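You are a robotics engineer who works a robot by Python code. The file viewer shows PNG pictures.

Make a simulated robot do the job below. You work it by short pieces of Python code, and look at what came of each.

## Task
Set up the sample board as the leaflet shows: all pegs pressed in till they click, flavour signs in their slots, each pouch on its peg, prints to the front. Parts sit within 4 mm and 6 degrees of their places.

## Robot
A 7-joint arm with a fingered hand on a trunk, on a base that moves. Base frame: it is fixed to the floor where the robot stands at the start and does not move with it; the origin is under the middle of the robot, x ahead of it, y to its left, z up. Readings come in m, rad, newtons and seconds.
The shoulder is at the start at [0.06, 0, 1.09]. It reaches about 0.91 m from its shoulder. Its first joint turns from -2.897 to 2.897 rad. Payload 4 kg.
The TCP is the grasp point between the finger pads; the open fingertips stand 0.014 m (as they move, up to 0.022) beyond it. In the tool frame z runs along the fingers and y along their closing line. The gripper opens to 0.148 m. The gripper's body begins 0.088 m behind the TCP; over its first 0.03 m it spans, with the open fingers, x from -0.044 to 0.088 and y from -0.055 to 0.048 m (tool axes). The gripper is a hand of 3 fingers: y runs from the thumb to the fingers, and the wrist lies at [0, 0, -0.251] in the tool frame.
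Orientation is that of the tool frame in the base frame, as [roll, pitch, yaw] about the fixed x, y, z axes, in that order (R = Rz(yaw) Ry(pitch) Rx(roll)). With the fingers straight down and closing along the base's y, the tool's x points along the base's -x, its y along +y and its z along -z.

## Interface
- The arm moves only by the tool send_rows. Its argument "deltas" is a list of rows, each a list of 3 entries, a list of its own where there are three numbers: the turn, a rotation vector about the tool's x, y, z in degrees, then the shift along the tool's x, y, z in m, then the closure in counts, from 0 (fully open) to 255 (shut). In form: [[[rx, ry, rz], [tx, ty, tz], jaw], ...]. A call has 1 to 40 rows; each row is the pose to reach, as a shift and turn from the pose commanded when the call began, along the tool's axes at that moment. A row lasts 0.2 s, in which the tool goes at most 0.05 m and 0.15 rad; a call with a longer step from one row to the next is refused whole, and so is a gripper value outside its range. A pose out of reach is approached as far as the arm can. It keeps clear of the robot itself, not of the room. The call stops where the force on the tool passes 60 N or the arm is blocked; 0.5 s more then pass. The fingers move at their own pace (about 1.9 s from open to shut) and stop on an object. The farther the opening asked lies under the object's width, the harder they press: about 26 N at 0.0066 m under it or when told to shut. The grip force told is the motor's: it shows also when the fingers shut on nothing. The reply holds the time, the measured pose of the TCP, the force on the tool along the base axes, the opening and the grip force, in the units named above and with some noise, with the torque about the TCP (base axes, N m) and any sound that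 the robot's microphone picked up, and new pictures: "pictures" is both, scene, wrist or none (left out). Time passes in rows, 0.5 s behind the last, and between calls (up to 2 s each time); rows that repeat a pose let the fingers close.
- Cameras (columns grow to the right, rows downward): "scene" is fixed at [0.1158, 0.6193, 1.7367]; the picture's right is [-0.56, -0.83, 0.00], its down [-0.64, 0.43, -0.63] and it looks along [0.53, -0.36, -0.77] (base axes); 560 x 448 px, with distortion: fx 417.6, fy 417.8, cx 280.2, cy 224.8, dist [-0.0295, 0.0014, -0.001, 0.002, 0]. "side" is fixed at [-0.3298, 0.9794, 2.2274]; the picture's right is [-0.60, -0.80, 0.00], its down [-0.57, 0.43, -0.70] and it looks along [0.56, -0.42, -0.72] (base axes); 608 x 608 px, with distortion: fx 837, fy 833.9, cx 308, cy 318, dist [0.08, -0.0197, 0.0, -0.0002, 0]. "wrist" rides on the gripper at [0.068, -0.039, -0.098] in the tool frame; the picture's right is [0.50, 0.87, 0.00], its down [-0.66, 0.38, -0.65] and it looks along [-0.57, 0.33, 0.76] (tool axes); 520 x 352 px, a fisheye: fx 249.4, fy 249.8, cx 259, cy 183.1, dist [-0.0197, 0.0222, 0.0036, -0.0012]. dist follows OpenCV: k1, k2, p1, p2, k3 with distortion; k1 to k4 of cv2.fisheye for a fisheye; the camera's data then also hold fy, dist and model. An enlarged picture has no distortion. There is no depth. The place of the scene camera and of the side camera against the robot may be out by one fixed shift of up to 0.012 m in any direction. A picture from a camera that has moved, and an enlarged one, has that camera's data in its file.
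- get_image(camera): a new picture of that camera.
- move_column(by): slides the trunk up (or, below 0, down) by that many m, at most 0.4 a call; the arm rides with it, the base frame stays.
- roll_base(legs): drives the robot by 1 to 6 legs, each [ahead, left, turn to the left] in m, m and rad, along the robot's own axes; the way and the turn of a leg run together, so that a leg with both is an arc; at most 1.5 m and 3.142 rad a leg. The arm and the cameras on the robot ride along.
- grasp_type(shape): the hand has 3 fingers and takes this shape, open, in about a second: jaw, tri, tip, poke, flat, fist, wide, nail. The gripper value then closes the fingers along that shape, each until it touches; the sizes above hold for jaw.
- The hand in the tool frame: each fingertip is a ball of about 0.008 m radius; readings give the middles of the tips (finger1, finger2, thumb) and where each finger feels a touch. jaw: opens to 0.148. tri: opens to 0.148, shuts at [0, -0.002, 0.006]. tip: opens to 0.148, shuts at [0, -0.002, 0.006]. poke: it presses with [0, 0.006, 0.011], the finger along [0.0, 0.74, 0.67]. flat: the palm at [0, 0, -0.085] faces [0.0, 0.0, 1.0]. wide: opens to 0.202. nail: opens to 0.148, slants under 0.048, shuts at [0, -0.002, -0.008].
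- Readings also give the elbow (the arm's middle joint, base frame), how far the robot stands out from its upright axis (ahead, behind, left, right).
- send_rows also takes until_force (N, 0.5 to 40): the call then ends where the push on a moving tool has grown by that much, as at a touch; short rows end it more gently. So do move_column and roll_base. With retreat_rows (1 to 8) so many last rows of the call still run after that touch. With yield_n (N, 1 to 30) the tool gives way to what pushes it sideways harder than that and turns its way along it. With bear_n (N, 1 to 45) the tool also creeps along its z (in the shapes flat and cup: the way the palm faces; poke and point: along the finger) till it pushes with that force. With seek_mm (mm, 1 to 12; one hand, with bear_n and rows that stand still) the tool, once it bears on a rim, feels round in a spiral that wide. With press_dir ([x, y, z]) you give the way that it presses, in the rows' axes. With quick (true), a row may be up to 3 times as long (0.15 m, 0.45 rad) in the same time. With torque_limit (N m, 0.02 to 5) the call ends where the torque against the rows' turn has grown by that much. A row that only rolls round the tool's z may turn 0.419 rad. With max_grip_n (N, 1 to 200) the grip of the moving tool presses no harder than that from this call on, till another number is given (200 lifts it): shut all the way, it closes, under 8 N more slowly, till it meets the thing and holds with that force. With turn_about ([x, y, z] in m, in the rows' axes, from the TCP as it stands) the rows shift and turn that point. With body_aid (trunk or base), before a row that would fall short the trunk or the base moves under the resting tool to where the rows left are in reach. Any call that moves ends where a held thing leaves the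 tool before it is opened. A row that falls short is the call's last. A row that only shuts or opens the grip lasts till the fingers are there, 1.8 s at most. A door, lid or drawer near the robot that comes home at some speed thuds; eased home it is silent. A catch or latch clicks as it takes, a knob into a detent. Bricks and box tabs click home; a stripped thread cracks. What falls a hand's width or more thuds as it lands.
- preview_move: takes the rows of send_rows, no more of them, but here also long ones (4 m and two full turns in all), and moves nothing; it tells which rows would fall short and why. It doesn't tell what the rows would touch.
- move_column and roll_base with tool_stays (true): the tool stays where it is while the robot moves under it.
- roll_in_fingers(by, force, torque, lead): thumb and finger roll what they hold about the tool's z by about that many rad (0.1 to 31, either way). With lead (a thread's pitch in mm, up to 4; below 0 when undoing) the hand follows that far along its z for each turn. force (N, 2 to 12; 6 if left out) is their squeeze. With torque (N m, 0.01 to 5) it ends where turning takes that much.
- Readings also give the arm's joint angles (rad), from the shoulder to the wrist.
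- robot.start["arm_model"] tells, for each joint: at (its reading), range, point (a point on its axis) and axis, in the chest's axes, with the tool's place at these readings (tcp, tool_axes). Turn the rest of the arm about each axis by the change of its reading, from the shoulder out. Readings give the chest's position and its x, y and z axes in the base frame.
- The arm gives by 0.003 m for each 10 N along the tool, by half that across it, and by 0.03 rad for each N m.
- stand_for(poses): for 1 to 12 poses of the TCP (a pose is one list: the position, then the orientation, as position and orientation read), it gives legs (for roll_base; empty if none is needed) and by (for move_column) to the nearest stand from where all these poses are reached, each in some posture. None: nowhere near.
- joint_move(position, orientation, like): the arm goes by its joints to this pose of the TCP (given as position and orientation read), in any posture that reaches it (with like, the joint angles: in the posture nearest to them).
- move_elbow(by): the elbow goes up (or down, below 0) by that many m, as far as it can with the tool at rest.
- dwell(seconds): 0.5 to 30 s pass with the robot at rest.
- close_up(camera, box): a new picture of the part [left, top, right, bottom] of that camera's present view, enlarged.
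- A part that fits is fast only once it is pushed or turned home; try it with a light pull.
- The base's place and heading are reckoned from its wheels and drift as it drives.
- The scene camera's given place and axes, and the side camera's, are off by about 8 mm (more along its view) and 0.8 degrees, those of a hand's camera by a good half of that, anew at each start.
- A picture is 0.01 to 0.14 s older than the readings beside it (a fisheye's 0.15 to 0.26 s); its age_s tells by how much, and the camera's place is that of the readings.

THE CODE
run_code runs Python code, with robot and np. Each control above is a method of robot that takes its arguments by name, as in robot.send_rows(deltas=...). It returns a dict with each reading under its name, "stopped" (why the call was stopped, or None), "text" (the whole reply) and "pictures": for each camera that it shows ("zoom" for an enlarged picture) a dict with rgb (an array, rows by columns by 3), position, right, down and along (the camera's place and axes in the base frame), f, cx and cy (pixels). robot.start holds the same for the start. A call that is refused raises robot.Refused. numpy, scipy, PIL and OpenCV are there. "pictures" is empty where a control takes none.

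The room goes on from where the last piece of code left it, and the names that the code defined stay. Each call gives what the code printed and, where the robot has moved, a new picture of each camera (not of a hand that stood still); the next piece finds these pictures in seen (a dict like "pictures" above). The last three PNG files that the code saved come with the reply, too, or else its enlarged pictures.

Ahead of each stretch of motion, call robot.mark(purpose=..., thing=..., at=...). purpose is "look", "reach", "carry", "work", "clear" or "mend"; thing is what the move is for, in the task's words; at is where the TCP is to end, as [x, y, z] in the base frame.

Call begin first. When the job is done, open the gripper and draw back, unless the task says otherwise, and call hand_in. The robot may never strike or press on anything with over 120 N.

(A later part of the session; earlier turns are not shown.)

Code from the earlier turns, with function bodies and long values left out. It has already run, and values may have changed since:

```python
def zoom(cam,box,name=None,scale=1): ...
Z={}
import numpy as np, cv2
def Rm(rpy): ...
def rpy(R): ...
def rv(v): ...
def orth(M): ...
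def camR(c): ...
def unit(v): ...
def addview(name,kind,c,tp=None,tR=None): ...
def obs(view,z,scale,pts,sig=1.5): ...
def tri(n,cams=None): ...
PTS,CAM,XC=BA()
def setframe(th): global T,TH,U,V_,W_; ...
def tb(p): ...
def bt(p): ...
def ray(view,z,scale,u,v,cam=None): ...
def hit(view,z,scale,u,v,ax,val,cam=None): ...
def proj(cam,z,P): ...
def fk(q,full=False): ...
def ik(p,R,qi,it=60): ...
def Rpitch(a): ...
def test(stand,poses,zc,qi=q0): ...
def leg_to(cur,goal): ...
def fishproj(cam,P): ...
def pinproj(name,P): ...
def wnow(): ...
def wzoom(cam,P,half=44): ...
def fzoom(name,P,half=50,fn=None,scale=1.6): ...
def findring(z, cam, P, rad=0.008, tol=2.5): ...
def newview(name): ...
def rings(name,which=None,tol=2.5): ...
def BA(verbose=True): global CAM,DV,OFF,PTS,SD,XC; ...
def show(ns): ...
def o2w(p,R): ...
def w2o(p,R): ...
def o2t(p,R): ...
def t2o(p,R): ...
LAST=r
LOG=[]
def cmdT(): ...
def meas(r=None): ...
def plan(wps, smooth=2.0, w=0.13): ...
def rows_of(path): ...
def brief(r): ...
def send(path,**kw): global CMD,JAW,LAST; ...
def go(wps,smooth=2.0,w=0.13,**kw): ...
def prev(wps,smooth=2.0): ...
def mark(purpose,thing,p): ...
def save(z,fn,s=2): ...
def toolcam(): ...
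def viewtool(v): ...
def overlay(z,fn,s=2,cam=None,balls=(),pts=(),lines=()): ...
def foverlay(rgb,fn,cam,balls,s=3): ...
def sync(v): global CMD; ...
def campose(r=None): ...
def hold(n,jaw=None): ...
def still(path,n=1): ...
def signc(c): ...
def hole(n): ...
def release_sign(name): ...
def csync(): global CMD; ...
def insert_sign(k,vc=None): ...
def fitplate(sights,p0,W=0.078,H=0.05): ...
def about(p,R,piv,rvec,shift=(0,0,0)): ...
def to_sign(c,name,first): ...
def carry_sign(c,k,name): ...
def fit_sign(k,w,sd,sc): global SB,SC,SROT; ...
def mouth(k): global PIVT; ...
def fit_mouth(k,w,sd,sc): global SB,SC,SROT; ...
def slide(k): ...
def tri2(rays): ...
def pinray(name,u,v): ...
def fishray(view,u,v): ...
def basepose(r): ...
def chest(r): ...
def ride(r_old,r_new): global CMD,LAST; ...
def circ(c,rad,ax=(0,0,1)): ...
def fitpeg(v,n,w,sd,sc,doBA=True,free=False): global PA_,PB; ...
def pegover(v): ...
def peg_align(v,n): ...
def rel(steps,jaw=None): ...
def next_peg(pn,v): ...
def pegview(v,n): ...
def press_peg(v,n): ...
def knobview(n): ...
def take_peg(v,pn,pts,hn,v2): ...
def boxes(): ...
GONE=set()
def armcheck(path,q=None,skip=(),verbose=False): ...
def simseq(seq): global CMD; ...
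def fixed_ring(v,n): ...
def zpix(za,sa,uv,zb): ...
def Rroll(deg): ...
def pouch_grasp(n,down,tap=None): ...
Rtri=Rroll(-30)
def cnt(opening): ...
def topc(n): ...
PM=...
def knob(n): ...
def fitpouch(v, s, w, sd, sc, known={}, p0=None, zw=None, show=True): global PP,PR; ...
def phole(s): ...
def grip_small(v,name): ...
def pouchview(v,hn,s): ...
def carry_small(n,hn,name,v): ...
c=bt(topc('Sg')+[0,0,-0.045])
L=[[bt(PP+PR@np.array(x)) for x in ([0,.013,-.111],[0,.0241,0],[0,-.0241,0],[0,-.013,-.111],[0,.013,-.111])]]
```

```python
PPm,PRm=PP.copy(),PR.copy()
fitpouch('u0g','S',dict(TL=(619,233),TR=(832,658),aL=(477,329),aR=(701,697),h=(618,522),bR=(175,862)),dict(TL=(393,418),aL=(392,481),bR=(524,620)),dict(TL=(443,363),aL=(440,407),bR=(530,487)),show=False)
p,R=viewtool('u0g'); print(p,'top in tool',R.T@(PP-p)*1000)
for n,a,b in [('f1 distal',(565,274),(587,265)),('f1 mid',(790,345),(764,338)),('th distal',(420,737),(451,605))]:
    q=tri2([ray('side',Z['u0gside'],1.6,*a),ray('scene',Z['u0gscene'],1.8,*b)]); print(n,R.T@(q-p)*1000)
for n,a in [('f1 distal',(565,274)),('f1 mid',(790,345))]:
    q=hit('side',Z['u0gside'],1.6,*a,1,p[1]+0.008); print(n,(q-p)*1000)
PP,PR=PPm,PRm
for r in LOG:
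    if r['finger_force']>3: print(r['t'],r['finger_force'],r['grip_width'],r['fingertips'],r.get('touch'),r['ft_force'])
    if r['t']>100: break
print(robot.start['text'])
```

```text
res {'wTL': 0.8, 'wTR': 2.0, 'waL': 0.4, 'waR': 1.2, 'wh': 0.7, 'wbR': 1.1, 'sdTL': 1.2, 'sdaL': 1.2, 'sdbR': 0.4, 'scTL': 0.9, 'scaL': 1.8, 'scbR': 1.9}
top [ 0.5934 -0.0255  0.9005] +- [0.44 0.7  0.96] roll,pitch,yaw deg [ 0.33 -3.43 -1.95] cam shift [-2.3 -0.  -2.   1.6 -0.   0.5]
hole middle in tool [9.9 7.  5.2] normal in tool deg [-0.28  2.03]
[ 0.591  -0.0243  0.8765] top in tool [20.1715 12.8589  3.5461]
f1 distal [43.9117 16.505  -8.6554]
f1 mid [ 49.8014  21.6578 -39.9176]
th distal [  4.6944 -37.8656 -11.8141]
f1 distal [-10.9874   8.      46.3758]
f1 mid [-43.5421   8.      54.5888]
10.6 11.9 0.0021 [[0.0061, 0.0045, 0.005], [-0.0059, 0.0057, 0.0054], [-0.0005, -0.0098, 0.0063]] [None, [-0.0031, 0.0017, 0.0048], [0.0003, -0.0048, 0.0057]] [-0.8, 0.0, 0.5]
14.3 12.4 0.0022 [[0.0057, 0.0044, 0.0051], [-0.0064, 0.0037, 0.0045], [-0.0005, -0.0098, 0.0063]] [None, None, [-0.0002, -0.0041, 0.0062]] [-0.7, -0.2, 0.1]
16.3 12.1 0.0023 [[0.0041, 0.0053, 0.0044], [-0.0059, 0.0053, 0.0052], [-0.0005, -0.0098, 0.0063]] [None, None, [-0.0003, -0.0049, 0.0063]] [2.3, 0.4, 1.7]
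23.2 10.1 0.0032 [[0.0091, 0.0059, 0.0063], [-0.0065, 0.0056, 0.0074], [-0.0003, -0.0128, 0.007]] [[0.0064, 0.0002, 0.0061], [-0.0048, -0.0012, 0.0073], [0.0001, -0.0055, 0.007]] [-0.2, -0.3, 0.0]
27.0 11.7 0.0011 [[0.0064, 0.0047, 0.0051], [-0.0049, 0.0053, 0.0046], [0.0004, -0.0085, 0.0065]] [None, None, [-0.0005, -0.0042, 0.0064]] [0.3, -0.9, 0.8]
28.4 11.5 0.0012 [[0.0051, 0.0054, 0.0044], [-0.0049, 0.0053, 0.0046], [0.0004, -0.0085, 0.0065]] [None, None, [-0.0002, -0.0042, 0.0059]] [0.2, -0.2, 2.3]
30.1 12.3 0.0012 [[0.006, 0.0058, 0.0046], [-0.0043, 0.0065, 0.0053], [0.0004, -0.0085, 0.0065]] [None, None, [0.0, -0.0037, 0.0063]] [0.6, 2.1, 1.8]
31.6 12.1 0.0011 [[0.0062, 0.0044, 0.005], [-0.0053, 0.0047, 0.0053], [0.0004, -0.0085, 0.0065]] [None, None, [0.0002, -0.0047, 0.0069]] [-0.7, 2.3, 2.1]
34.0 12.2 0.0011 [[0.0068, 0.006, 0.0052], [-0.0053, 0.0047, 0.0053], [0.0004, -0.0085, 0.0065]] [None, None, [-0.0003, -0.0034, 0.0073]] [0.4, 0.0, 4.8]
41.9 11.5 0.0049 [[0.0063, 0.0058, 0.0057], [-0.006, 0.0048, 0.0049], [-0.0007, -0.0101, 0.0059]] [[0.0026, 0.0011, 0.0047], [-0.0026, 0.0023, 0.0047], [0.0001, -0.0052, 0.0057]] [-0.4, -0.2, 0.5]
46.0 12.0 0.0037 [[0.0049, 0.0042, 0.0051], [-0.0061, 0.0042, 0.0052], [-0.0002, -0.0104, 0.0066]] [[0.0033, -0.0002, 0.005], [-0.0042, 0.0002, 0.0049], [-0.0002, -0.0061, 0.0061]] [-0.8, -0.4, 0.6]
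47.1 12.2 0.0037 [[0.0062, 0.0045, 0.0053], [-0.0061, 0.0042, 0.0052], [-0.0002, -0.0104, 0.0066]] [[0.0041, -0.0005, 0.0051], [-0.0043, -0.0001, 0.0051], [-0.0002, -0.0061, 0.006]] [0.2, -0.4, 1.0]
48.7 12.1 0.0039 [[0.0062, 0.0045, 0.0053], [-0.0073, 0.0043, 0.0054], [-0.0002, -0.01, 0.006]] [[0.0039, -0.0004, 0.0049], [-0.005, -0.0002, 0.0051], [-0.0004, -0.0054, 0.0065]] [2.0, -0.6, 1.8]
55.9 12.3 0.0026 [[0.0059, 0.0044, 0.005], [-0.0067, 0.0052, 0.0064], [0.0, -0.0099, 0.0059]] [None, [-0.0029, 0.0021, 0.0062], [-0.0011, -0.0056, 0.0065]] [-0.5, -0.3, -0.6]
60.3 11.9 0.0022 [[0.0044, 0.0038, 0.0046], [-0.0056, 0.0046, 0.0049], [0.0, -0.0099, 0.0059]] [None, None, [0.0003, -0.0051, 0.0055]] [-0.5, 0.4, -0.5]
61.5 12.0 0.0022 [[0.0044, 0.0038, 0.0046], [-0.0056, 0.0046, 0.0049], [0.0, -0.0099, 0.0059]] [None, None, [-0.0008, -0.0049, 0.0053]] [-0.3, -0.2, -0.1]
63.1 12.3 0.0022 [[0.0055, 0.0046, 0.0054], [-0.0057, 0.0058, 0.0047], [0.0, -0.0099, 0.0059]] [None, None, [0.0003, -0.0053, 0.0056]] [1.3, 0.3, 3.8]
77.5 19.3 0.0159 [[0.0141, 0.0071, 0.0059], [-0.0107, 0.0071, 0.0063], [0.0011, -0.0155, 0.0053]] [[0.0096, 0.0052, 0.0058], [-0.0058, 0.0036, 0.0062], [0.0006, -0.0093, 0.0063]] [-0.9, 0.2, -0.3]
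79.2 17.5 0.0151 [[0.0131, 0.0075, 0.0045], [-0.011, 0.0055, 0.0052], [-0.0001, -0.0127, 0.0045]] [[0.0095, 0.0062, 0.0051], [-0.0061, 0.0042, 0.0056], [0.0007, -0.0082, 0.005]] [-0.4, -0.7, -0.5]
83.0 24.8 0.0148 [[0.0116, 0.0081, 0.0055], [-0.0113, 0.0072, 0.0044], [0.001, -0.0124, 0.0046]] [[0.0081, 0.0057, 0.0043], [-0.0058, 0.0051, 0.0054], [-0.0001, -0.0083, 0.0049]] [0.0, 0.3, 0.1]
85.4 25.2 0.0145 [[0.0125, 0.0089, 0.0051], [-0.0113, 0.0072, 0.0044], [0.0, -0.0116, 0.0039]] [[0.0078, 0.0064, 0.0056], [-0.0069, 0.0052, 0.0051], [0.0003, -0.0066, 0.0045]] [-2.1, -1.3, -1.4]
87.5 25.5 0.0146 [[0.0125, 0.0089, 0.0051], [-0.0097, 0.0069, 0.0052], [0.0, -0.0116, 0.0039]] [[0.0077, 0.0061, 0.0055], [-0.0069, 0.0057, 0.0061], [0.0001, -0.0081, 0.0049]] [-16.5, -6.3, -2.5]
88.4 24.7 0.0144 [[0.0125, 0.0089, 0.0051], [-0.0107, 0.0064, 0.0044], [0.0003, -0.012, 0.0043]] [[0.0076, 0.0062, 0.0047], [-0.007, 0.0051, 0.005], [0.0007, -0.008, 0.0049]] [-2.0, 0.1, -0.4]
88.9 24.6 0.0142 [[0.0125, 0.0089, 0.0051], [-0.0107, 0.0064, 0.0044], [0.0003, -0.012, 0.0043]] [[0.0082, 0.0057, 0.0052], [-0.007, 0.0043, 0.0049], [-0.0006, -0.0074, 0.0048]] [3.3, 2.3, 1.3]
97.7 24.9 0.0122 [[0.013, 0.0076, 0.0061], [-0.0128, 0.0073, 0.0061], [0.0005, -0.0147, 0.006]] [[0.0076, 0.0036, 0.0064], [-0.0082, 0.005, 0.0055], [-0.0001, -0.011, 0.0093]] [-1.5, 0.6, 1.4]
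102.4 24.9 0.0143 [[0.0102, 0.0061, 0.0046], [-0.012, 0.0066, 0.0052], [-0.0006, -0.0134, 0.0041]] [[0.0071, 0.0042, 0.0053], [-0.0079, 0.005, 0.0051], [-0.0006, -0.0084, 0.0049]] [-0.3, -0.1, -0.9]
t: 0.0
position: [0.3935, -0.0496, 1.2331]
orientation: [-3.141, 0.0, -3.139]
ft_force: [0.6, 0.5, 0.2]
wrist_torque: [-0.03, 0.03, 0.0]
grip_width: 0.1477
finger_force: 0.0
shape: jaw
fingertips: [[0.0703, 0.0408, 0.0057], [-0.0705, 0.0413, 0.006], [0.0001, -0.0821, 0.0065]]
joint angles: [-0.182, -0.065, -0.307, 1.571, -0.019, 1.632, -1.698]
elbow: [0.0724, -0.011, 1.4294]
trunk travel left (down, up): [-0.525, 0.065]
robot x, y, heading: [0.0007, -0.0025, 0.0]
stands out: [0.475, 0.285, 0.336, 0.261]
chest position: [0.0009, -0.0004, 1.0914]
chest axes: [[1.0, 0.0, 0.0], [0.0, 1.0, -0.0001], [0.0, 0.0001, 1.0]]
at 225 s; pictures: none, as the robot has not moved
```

```python
PW={'S':(0.0482,np.arctan(0.1005))}
def jawgrasp(s,D,rho=0.0065,zt=0.006):
    W,t=PW[s]; e=np.array([-np.cos(t),-np.sin(t)]); nL=np.array([np.cos(t),-np.sin(t)])
    M=np.array([[e[0],0.5],[nL[0],-e@nL]]); b=np.array([rho+D*e[1]-W/2*e[0],rho+D*nL[1]+W/2*nL[0]])
    ya,r=np.linalg.solve(M,b)
    return PP+PR@[0.0015-zt,ya,-D],PR@Rroll(np.degrees(t)),r
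PR=rv([0,np.radians(1.7),0])@PRm
G,R,r_=jawgrasp('S',0.038); print(G,r_)
for rr in (r_,r_+0.009):
    print([np.round(G+R@(np.array(d)*rr+[0,0,.006]),4) for d in ([.866,.5,0],[-.866,.5,0],[0,-1,0])])
p,Rc=cmdT(); JAW=cnt(0.0203); n=R[:,2]
wps=[(p+[-0.035,0,0],None,cnt(0.035),0.02),(G-n*0.046+[0,0,0.012],R,cnt(2*(r_+0.009-0.008)),0.03),(G-n*0.036,None,None,0.012),(G-n*0.030,None,None,0.005)]
path=still(plan(wps,2)); t=robot.preview_move(deltas=rows_of(path))['text']; print(t); armcheck(path,skip=('table','Sg'))
def rackview(v,c,s='S'):
    cam=newview(v)
    Z[v]=zoom('wrist',[165,55,335,225] if s=='S' else [150,20,390,260]); save(Z[v],'a.png',2)
    Z[v+'side']=fzoom('side',bt(c),28 if s=='S' else 42,'b.png'); Z[v+'scene']=fzoom('scene',bt(c),25 if s=='S' else 36,'c.png',1.8)
if 'every row is in reach' in t:
    mark('mend','small green pouch',G); r=send(path); rackview('u1',PP+[0,-0.01,-0.04])
```

```text
[ 0.5925 -0.0218  0.865 ] 0.03605313641315525
[array([ 0.597 , -0.0333,  0.8994]), array([ 0.6   , -0.0456,  0.8382]), array([0.5983, 0.0136, 0.8581])]
[array([ 0.5966, -0.0362,  0.9079]), array([ 0.6004, -0.0515,  0.8315]), array([0.5983, 0.0224, 0.8564])]
every row is in reach
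fingertips at the last pose, as now bent (base frame): [[0.55, 0.131, 0.876], [0.552, 0.129, 0.857], [0.547, 0.145, 0.863]]
ik err 0.0001 q end [ 0.72  1.16  0.06  2.21 -0.73 -1.76  1.18] closest [('Sr', np.float64(0.042)), ('Ly', np.float64(0.076)), ('Lb', np.float64(0.081)), ('Sb', np.float64(0.111))]
t 227.4 stop None | tcp [ 0.5638 -0.0225  0.8639] err mm [ 1.3 -0.3  0.3] rot mrad [-3.4 -0.9 -1.5] | F [0.5 0.1 0.2] w 0.073 gf 0.1
    fingertips: [[0.0384, 0.0217, 0.0059], [-0.0386, 0.022, 0.0058], [-0.0002, -0.0446, 0.0064]]
    joint angles: [0.726, 1.162, 0.07, 2.21, -0.73, -1.749, 1.168]
    joints allow a turn about the tool's z of: [2.967, -4.538]
    trunk travel left (down, up): [-0.51, 0.08]
at 227 s; pictures: scene, wrist, side, a.png, b.png, c.png
```

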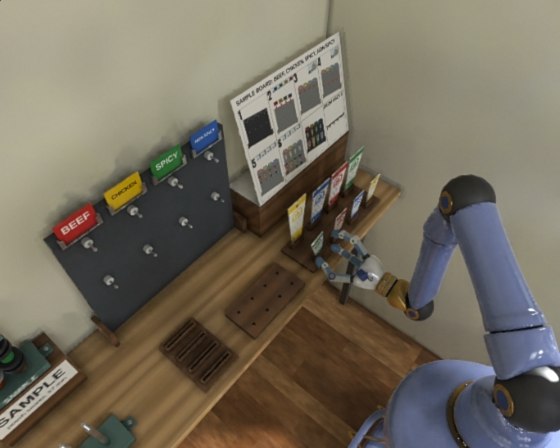

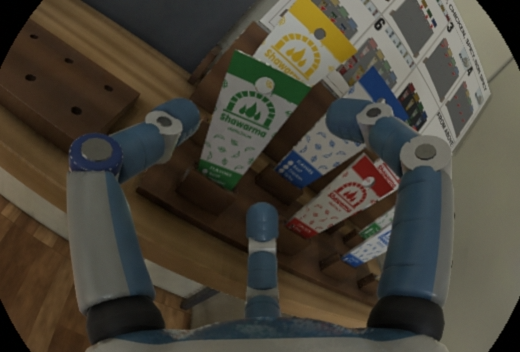

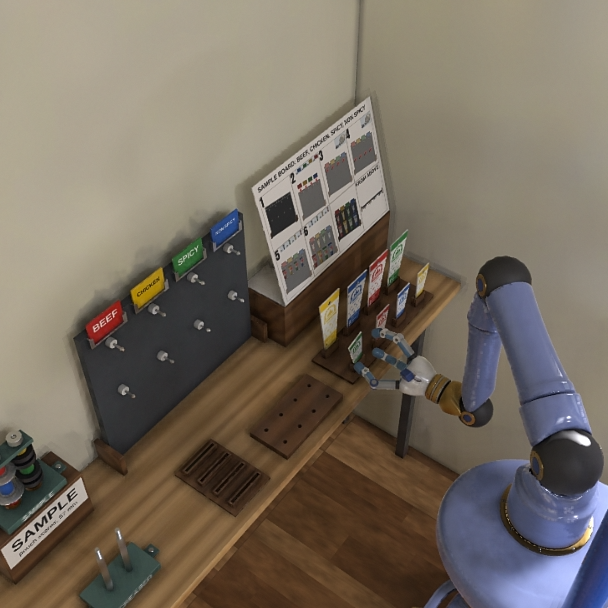

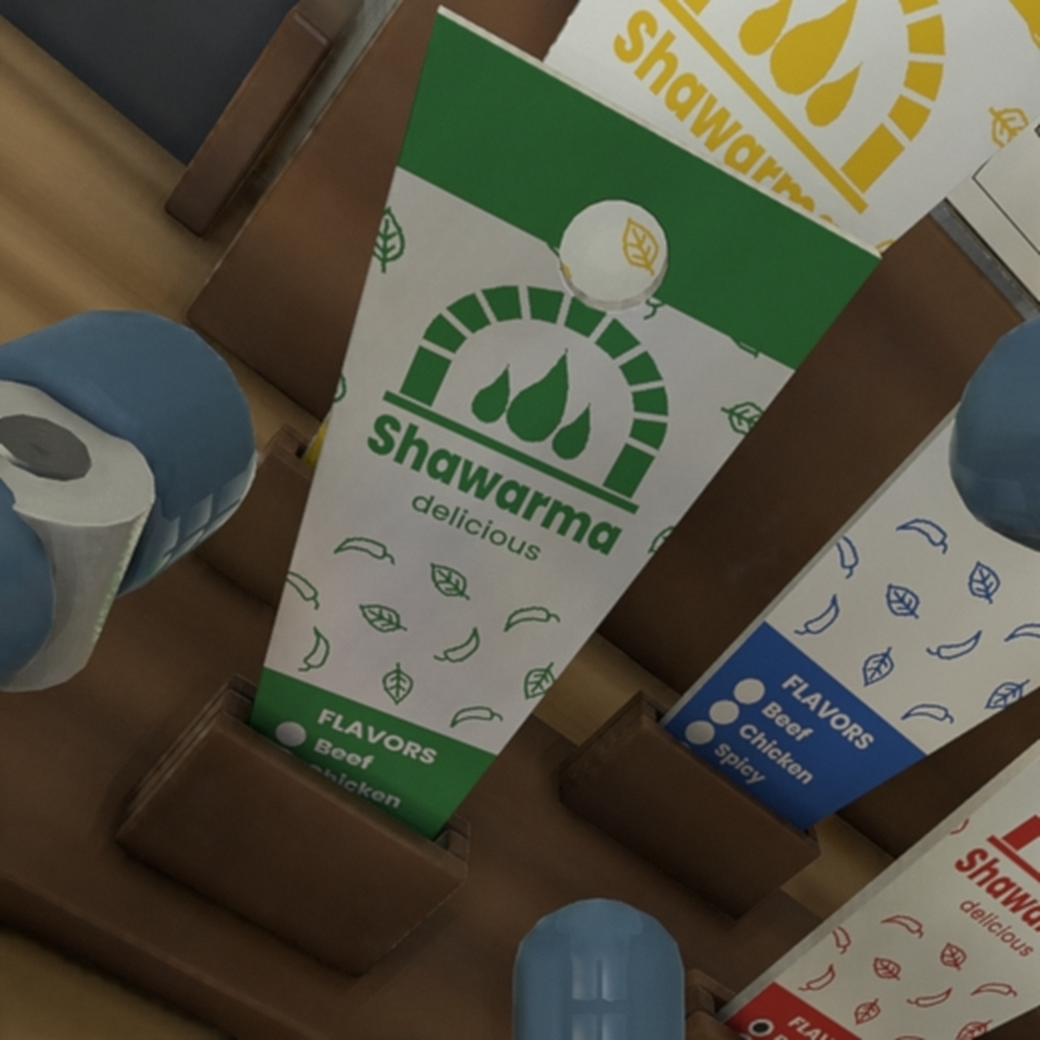

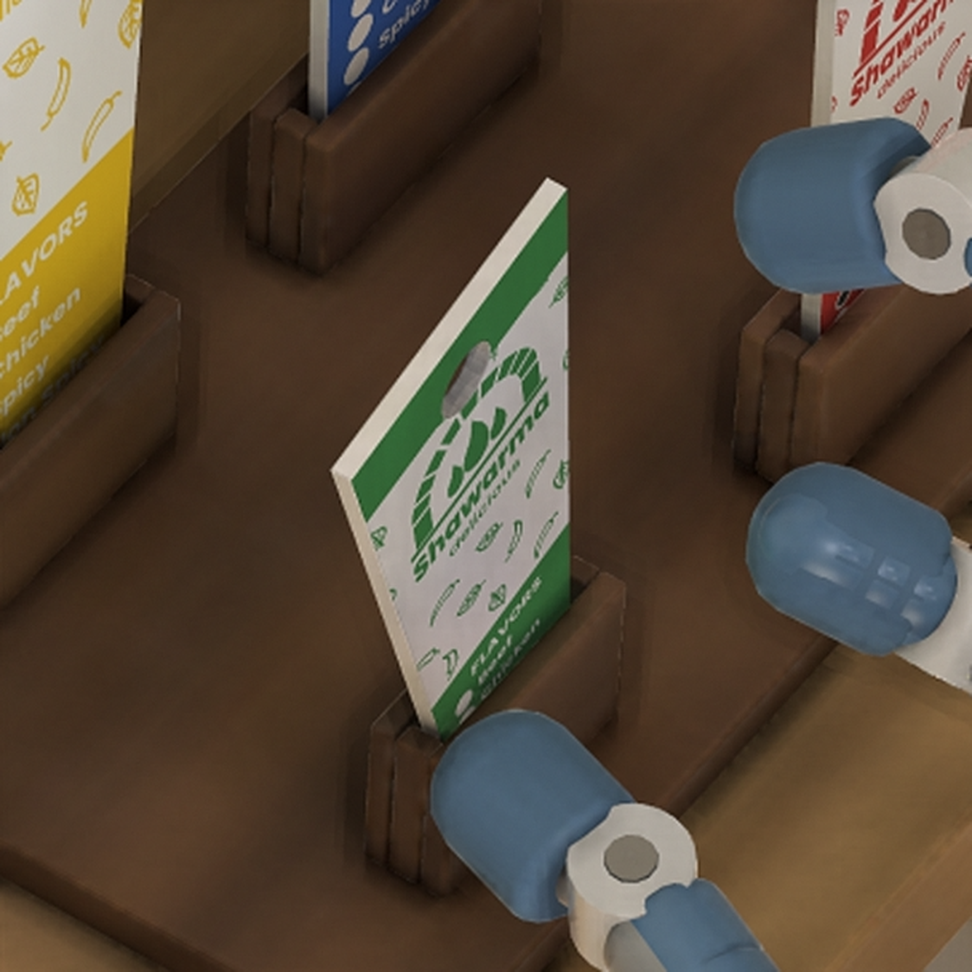

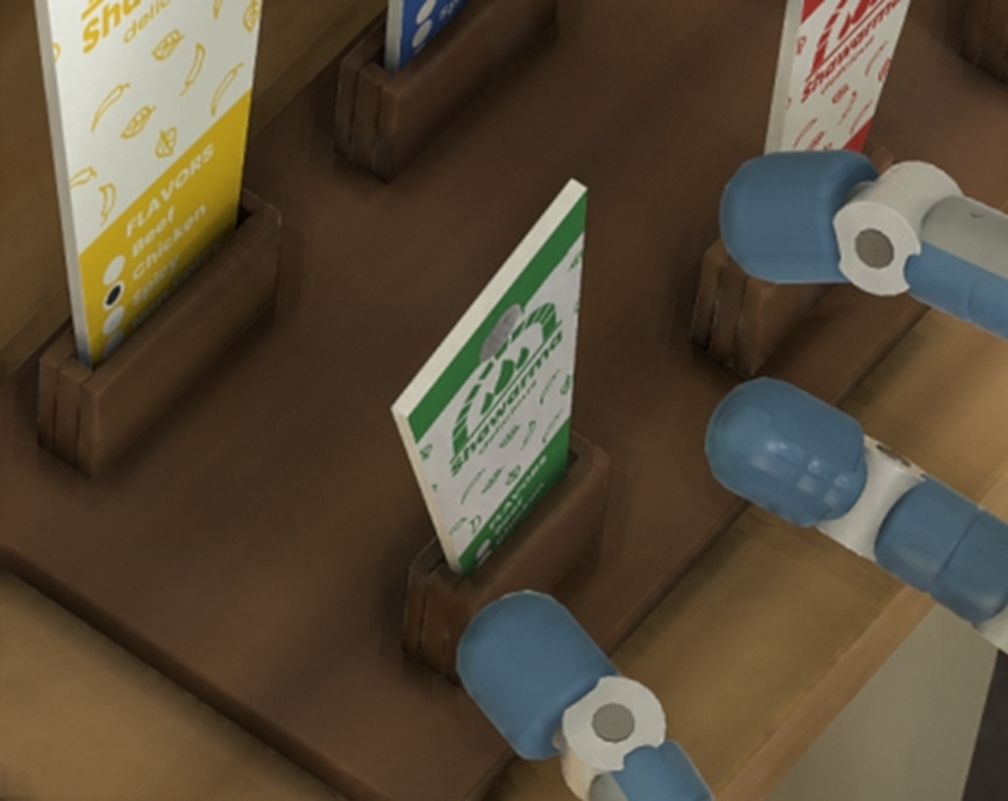

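```python
fitpouch('u1','S',dict(TL=(438,13),TR=(880,258),aL=(397,167),aR=(795,370),bL=(263,665),bR=(497,756),h=(613,255)),
 dict(TL=(351,481),TR=(567,191),aL=(368,524),aR=(568,251),bL=(429,709),bR=(569,526),h=(467,380)),
 dict(TL=(409,418),TR=(587,189),aL=(418,445),aR=(584,231),bL=(455,554),bR=(571,414),h=(499,333)),p0=PPm)
G,R,r_=jawgrasp('S',0.038); print(G,r_)
for rr in (r_,0.0445):
    print([np.round(G+R@(np.array(d)*rr+[0,0,.006]),4) for d in ([.866,.5,0],[-.866,.5,0],[0,-1,0])])
print('holder top right front',tri2([ray('side',Z['u1side'],1.6,622,583),ray('scene',Z['u1scene'],1.8,607,457),ray('u1',Z['u1'],2,466,868)]))
```

```text
res {'wTL': 0.3, 'wTR': 0.3, 'waL': 0.6, 'waR': 1.0, 'wbL': 1.3, 'wbR': 1.5, 'wh': 0.9, 'sdTL': 1.0, 'sdTR': 0.8, 'sdaL': 0.9, 'sdaR': 0.7, 'sdbL': 2.3, 'sdbR': 3.6, 'sdh': 0.1, 'scTL': 1.3, 'scTR': 0.3, 'scaL': 1.2, 'scaR': 0.3, 'scbL': 3.3, 'scbR': 1.5, 'sch': 0.9}
top [ 0.5951 -0.0023  0.8983] +- [0.35 0.56 0.76] roll,pitch,yaw deg [-15.02  -3.     0.45] cam shift [-1.9 -2.3 -1.9 -0.4  0.7  0. ]
hole middle in tool [ 25.2 -12.9  36.6] normal in tool deg [0.11 0.01]
[ 0.5926 -0.0206  0.8637] 0.03605313641315525
[array([ 0.597 , -0.0332,  0.8977]), array([ 0.6003, -0.0433,  0.8362]), array([0.5983, 0.0151, 0.8582])]
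[array([ 0.5967, -0.0362,  0.9056]), array([ 0.6007, -0.0486,  0.8296]), array([0.5983, 0.0234, 0.8568])]
holder top right front [ 0.5943 -0.0444  0.8137]
at 227 s; pictures: a.png
```

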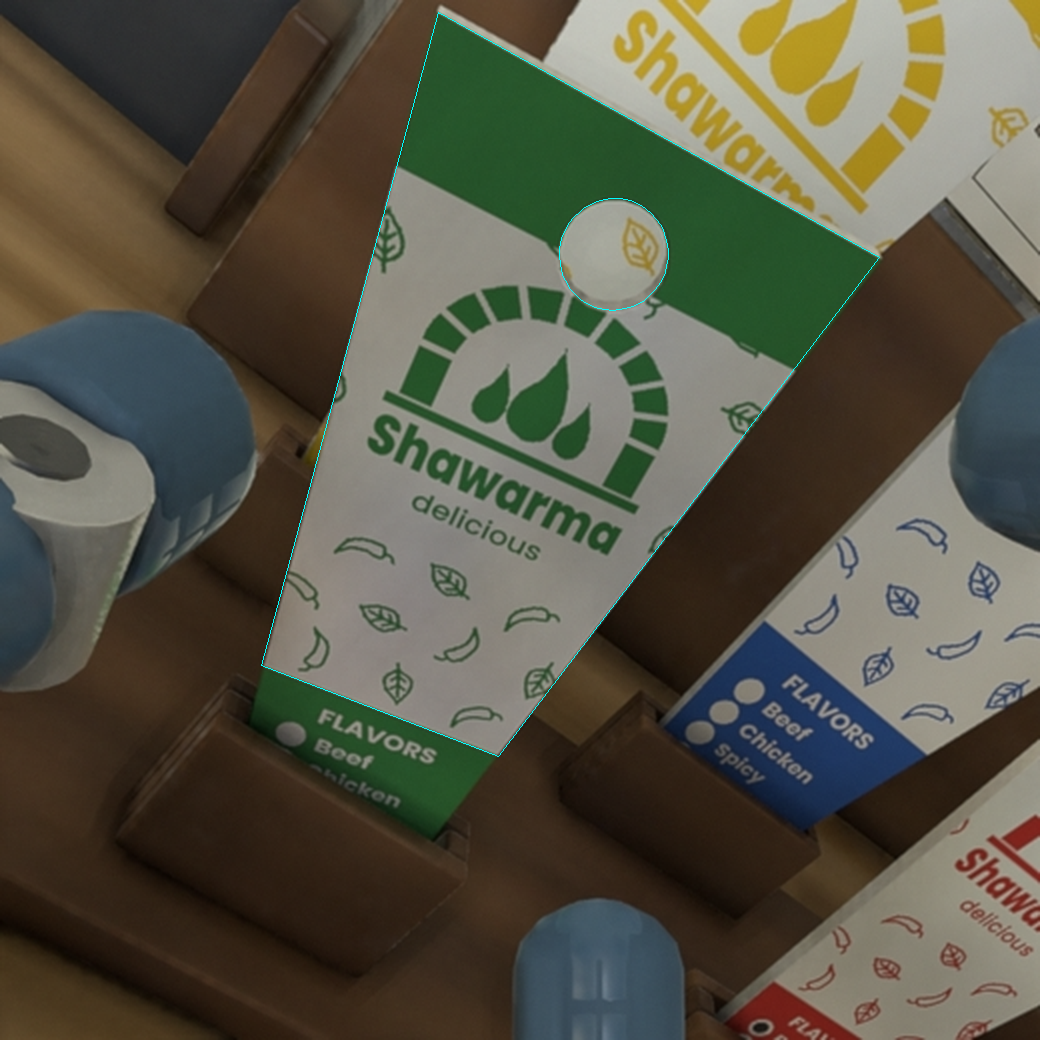

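```python
def grip_jaw(v,s,D,name,purpose='reach',force=5):
    sync(v)
    G,R,r_=jawgrasp(s,D); n=PR[:,0]
    print('from',np.round((cmdT()[0]-G)*1000,1))
    mark(purpose,name,G)
    r=send(plan([(G-n*0.018,R,None,0.008),(G-n*0.003,None,None,0.008),(G,None,None,0.003)],1))
    if np.abs(r['ft_force']).max()>3: print('force'); return r
    r=send(hold(2,255),max_grip_n=force)
    return r
r=grip_jaw('u1','S',0.041,'small green pouch','mend')
PP0,PR0=PP.copy(),PR.copy()
rackview('u1g',PP+[0,-0.01,-0.04]); Z['u1g']=zoom('wrist',[170,70,350,250]); save(Z['u1g'],'a.png',2)
L=[[bt(PP+PR@PM['S'][k]) for k in ('bL','TL','TR','bR','bL')]]
overlay(Z['u1gside'],'b.png',1.6,CAM['side'],lines=L); overlay(Z['u1gscene'],'c.png',1.8,CAM['scene'],lines=L)
```

```text
sync [-0.6 -1.3 -0.5] [-3.3 -1.9  1.1]
from [-30.8  -2.3   2.3]
t 229.0 stop None | tcp [ 0.5944 -0.0203  0.8608] err mm [ 1.7  1.  -0. ] rot mrad [ 2.   1.4 -3.6] | F [ 0.7  1.2 -0.5] w 0.073 gf 0.1
    fingertips: [[0.0393, 0.0226, 0.0057], [-0.0391, 0.0225, 0.0057], [-0.0002, -0.0446, 0.0064]]
    joint angles: [0.698, 1.173, 0.11, 2.135, -0.675, -1.684, 1.23]
    joints allow a turn about the tool's z of: [2.793, -5.76]
    trunk travel left (down, up): [-0.51, 0.08]
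t 230.5 stop None | tcp [ 0.5944 -0.0203  0.8609] err mm [1.7 1.  0.1] rot mrad [ 2.   1.4 -3.6] | F [ 0.2 -0.2  0.7] w 0.0495 gf 4.8
    mean force: [0.04, 0.13, 0.12]
    fingertips: [[0.0226, 0.0142, 0.0067], [-0.0312, 0.0176, 0.0061], [0.0001, -0.0362, 0.006]]
    touch: [[0.0231, 0.0106, 0.0075], -, [0.001, -0.0296, 0.0061]]
    joint angles: [0.698, 1.173, 0.11, 2.135, -0.675, -1.684, 1.229]
    joints allow a turn about the tool's z of: [2.793, -5.76]
    trunk travel left (down, up): [-0.51, 0.08]
at 230 s; pictures: scene, wrist, side, a.png, b.png, c.png
```

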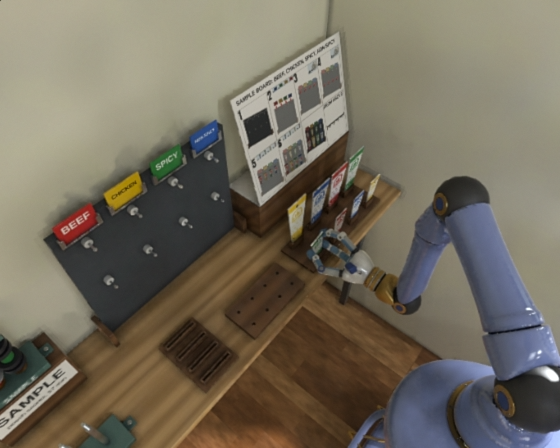

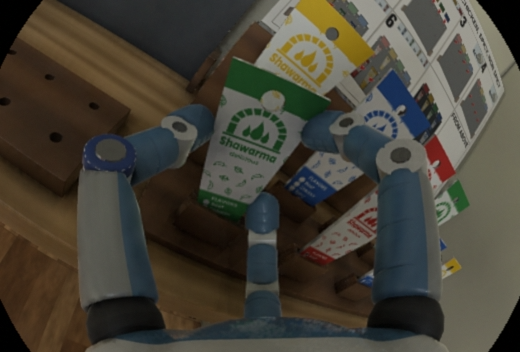

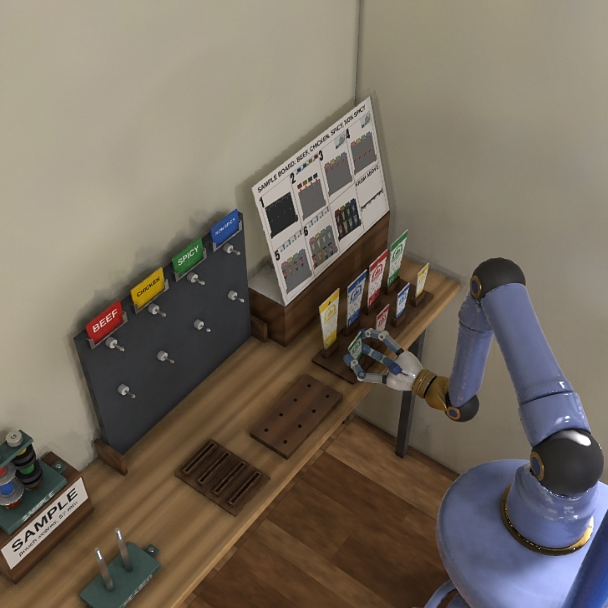

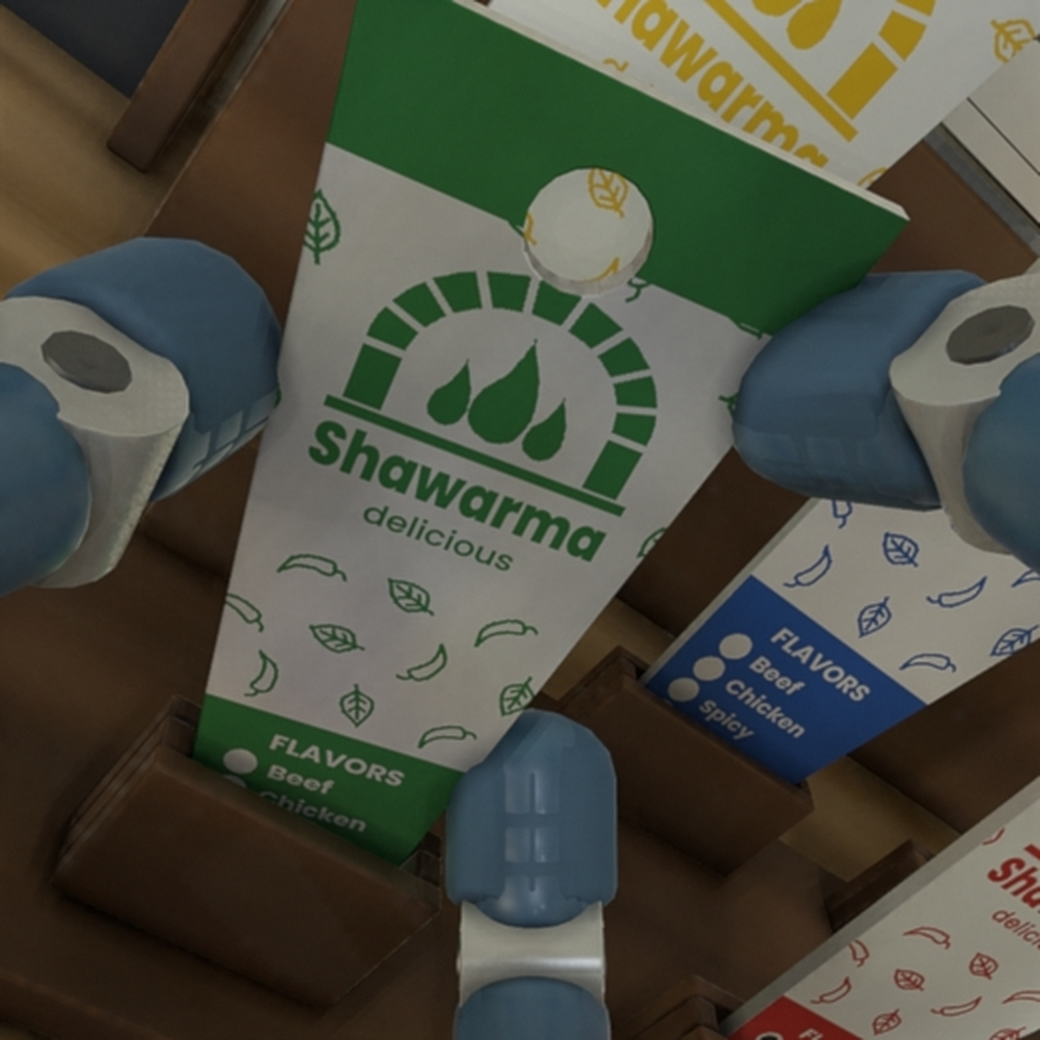

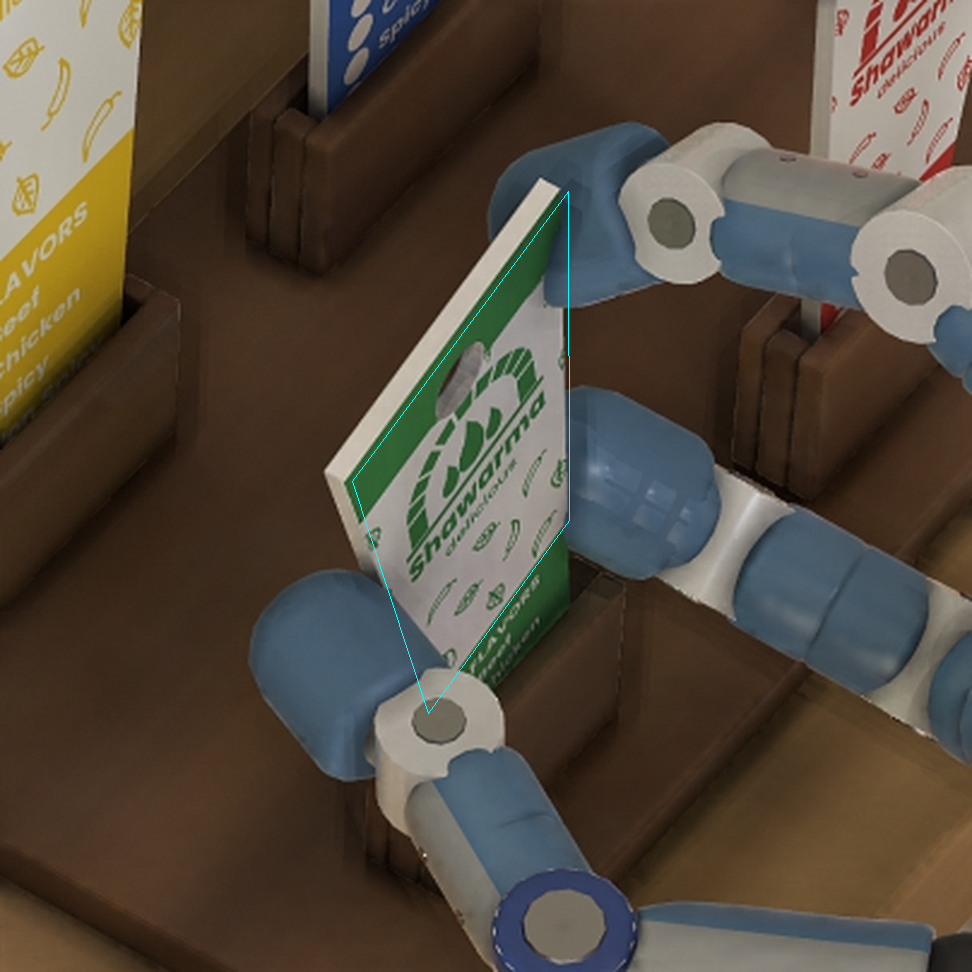

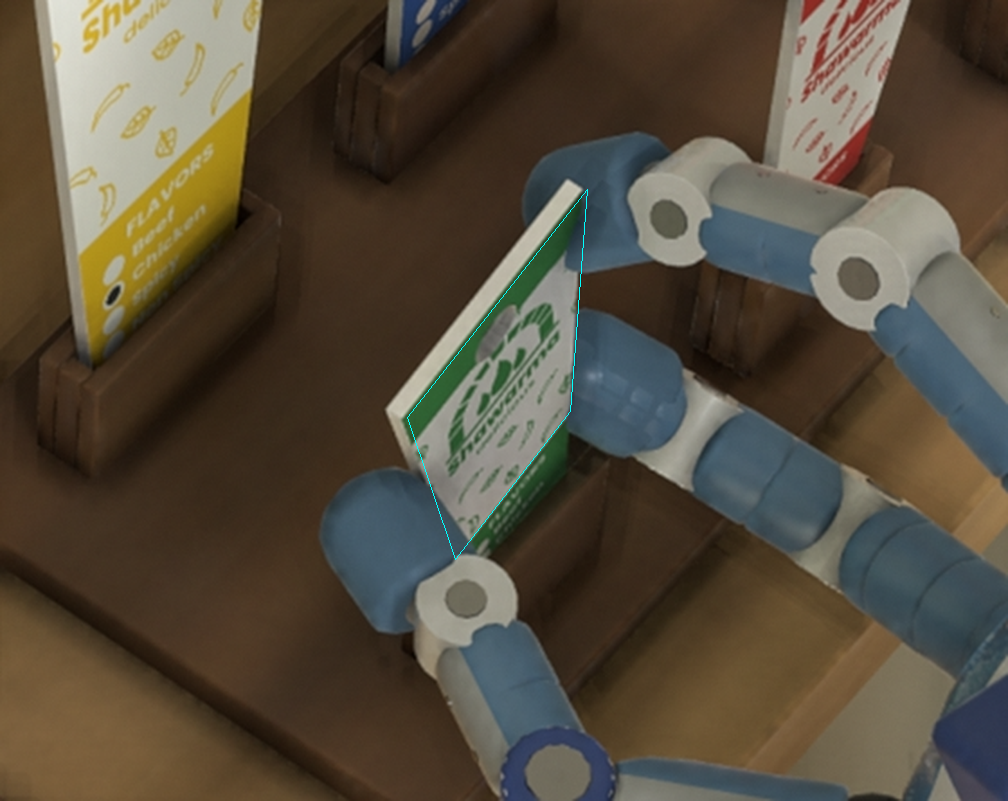

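```python
p,R=cmdT(); a=PR0[:,2]
r=send(plan([(p+a*0.008+[0.001,0,0],None,None,0.002)],1))
newview('u1h'); Z['u1h']=zoom('wrist',[170,70,350,250]); save(Z['u1h'],'a.png',2)
c=PP0+[0,-0.01,-0.04]; Z['u1hside']=fzoom('side',bt(c),28); Z['u1hscene']=fzoom('scene',bt(c),25)
L=[[bt(PP0+a*0.008+[0.001,0,0]+PR0@PM['S'][k]) for k in ('bL','TL','TR','bR','bL')]]
overlay(Z['u1hside'],'b.png',1.6,CAM['side'],lines=L); overlay(Z['u1hscene'],'c.png',1.8,CAM['scene'],lines=L)
```

```text
t 231.9 stop None | tcp [ 0.5956 -0.018   0.8692] err mm [2.3 1.2 0.7] rot mrad [ 1.   1.1 -2.6] | F [ 0.2 -0.1  0.2] w 0.0476 gf 5.1
    fingertips: [[0.0208, 0.0127, 0.0057], [-0.0249, 0.0148, 0.0054], [0.0002, -0.0351, 0.0054]]
    touch: [[0.0198, 0.0103, 0.0046], [-0.0257, 0.0106, 0.0049], [0.0011, -0.0296, 0.0062]]
    joint angles: [0.696, 1.148, 0.117, 2.152, -0.668, -1.677, 1.23]
    joints allow a turn about the tool's z of: [2.793, -5.934]
    trunk travel left (down, up): [-0.51, 0.08]
at 232 s; pictures: scene, wrist, side, a.png, b.png, c.png
```

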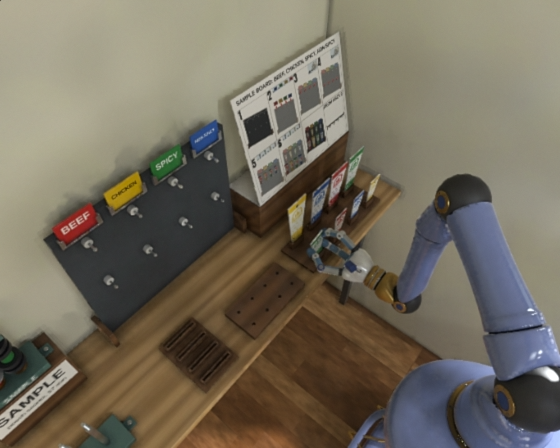

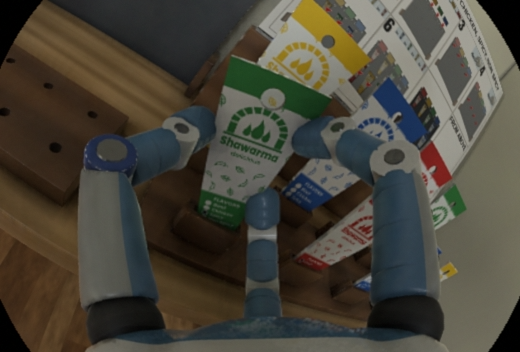

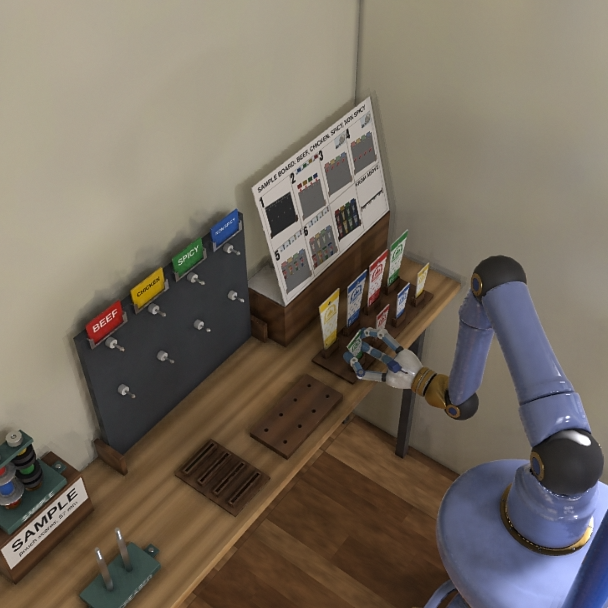

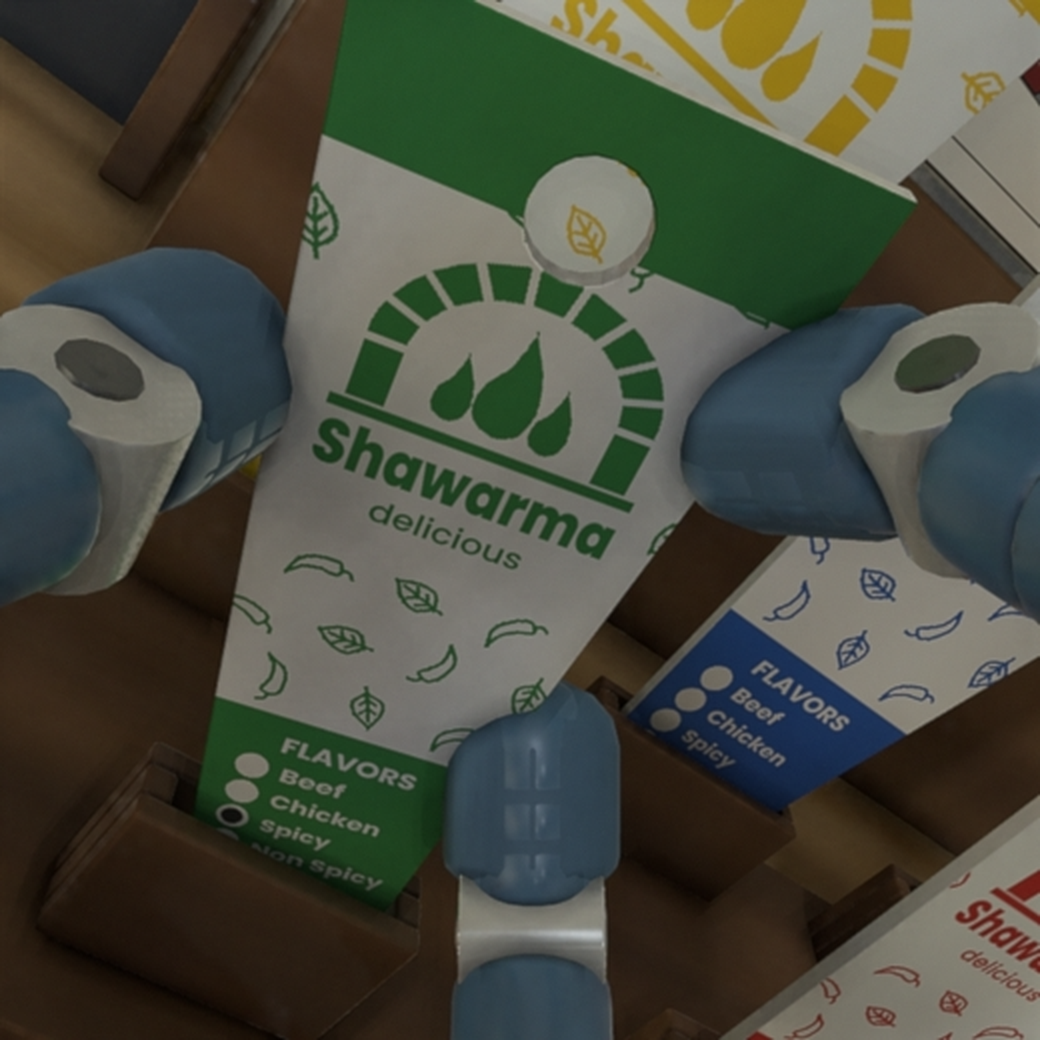

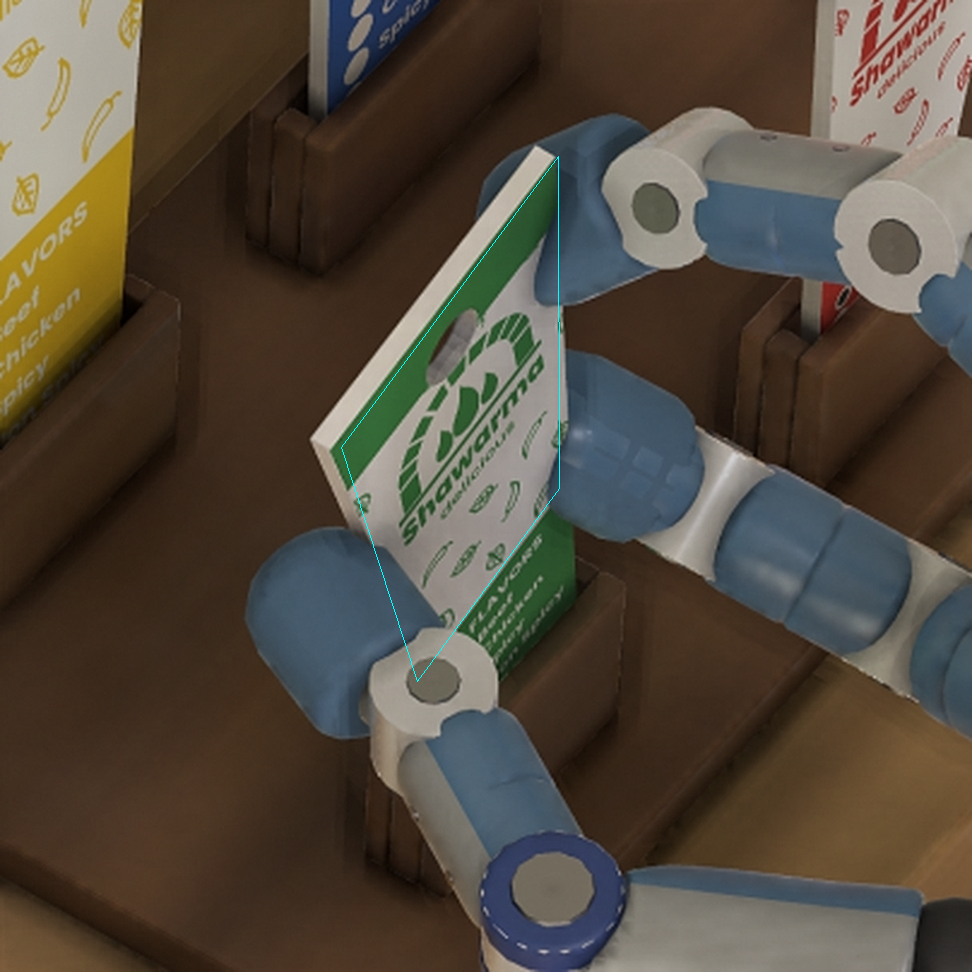

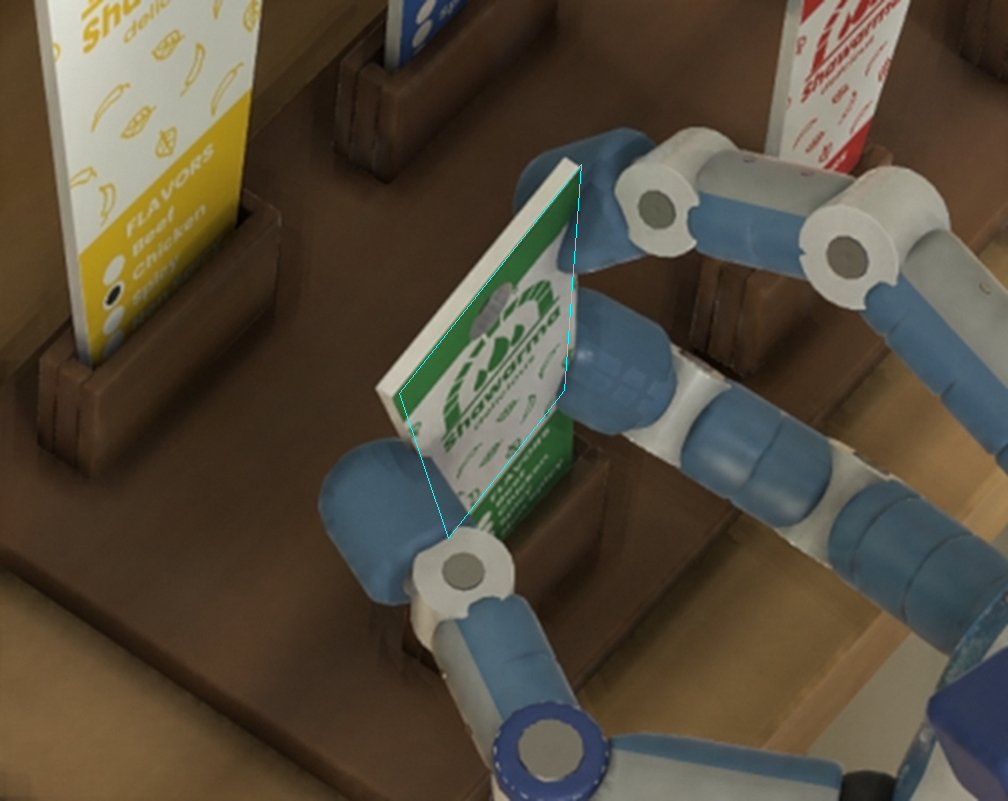

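```python
p,R=cmdT(); a=PR0[:,2]
r=send(plan([(p+a*0.004,None,None,0.001)],1),max_grip_n=2)
newview('u1i'); Z['u1i']=zoom('wrist',[170,70,350,250]); save(Z['u1i'],'a.png',2)
c=PP0+[0,-0.01,-0.04]; Z['u1iside']=fzoom('side',bt(c),28)
L=[[bt(PP0+a*0.012+[0.001,0,0]+PR0@PM['S'][k]) for k in ('bL','TL','TR','bR','bL')]]
overlay(Z['u1iside'],'b.png',1.6,CAM['side'],lines=L)
```

```text
t 233.2 stop None | tcp [ 0.5958 -0.0176  0.8732] err mm [2.7 0.6 0.8] rot mrad [ 1.   1.1 -2.6] | F [-0.1 -0.3  0.3] w 0.0478 gf 1.9
    fingertips: [[0.0219, 0.0139, 0.0054], [-0.0267, 0.0166, 0.0051], [0.0002, -0.0351, 0.0054]]
    touch: [[0.0216, 0.0099, 0.0067], [-0.0276, 0.0121, 0.0045], [0.0024, -0.0295, 0.0065]]
    joint angles: [0.698, 1.134, 0.119, 2.164, -0.667, -1.676, 1.23]
    joints allow a turn about the tool's z of: [2.967, -5.934]
    trunk travel left (down, up): [-0.51, 0.08]
at 233 s; pictures: scene, wrist, side, a.png, b.png
```

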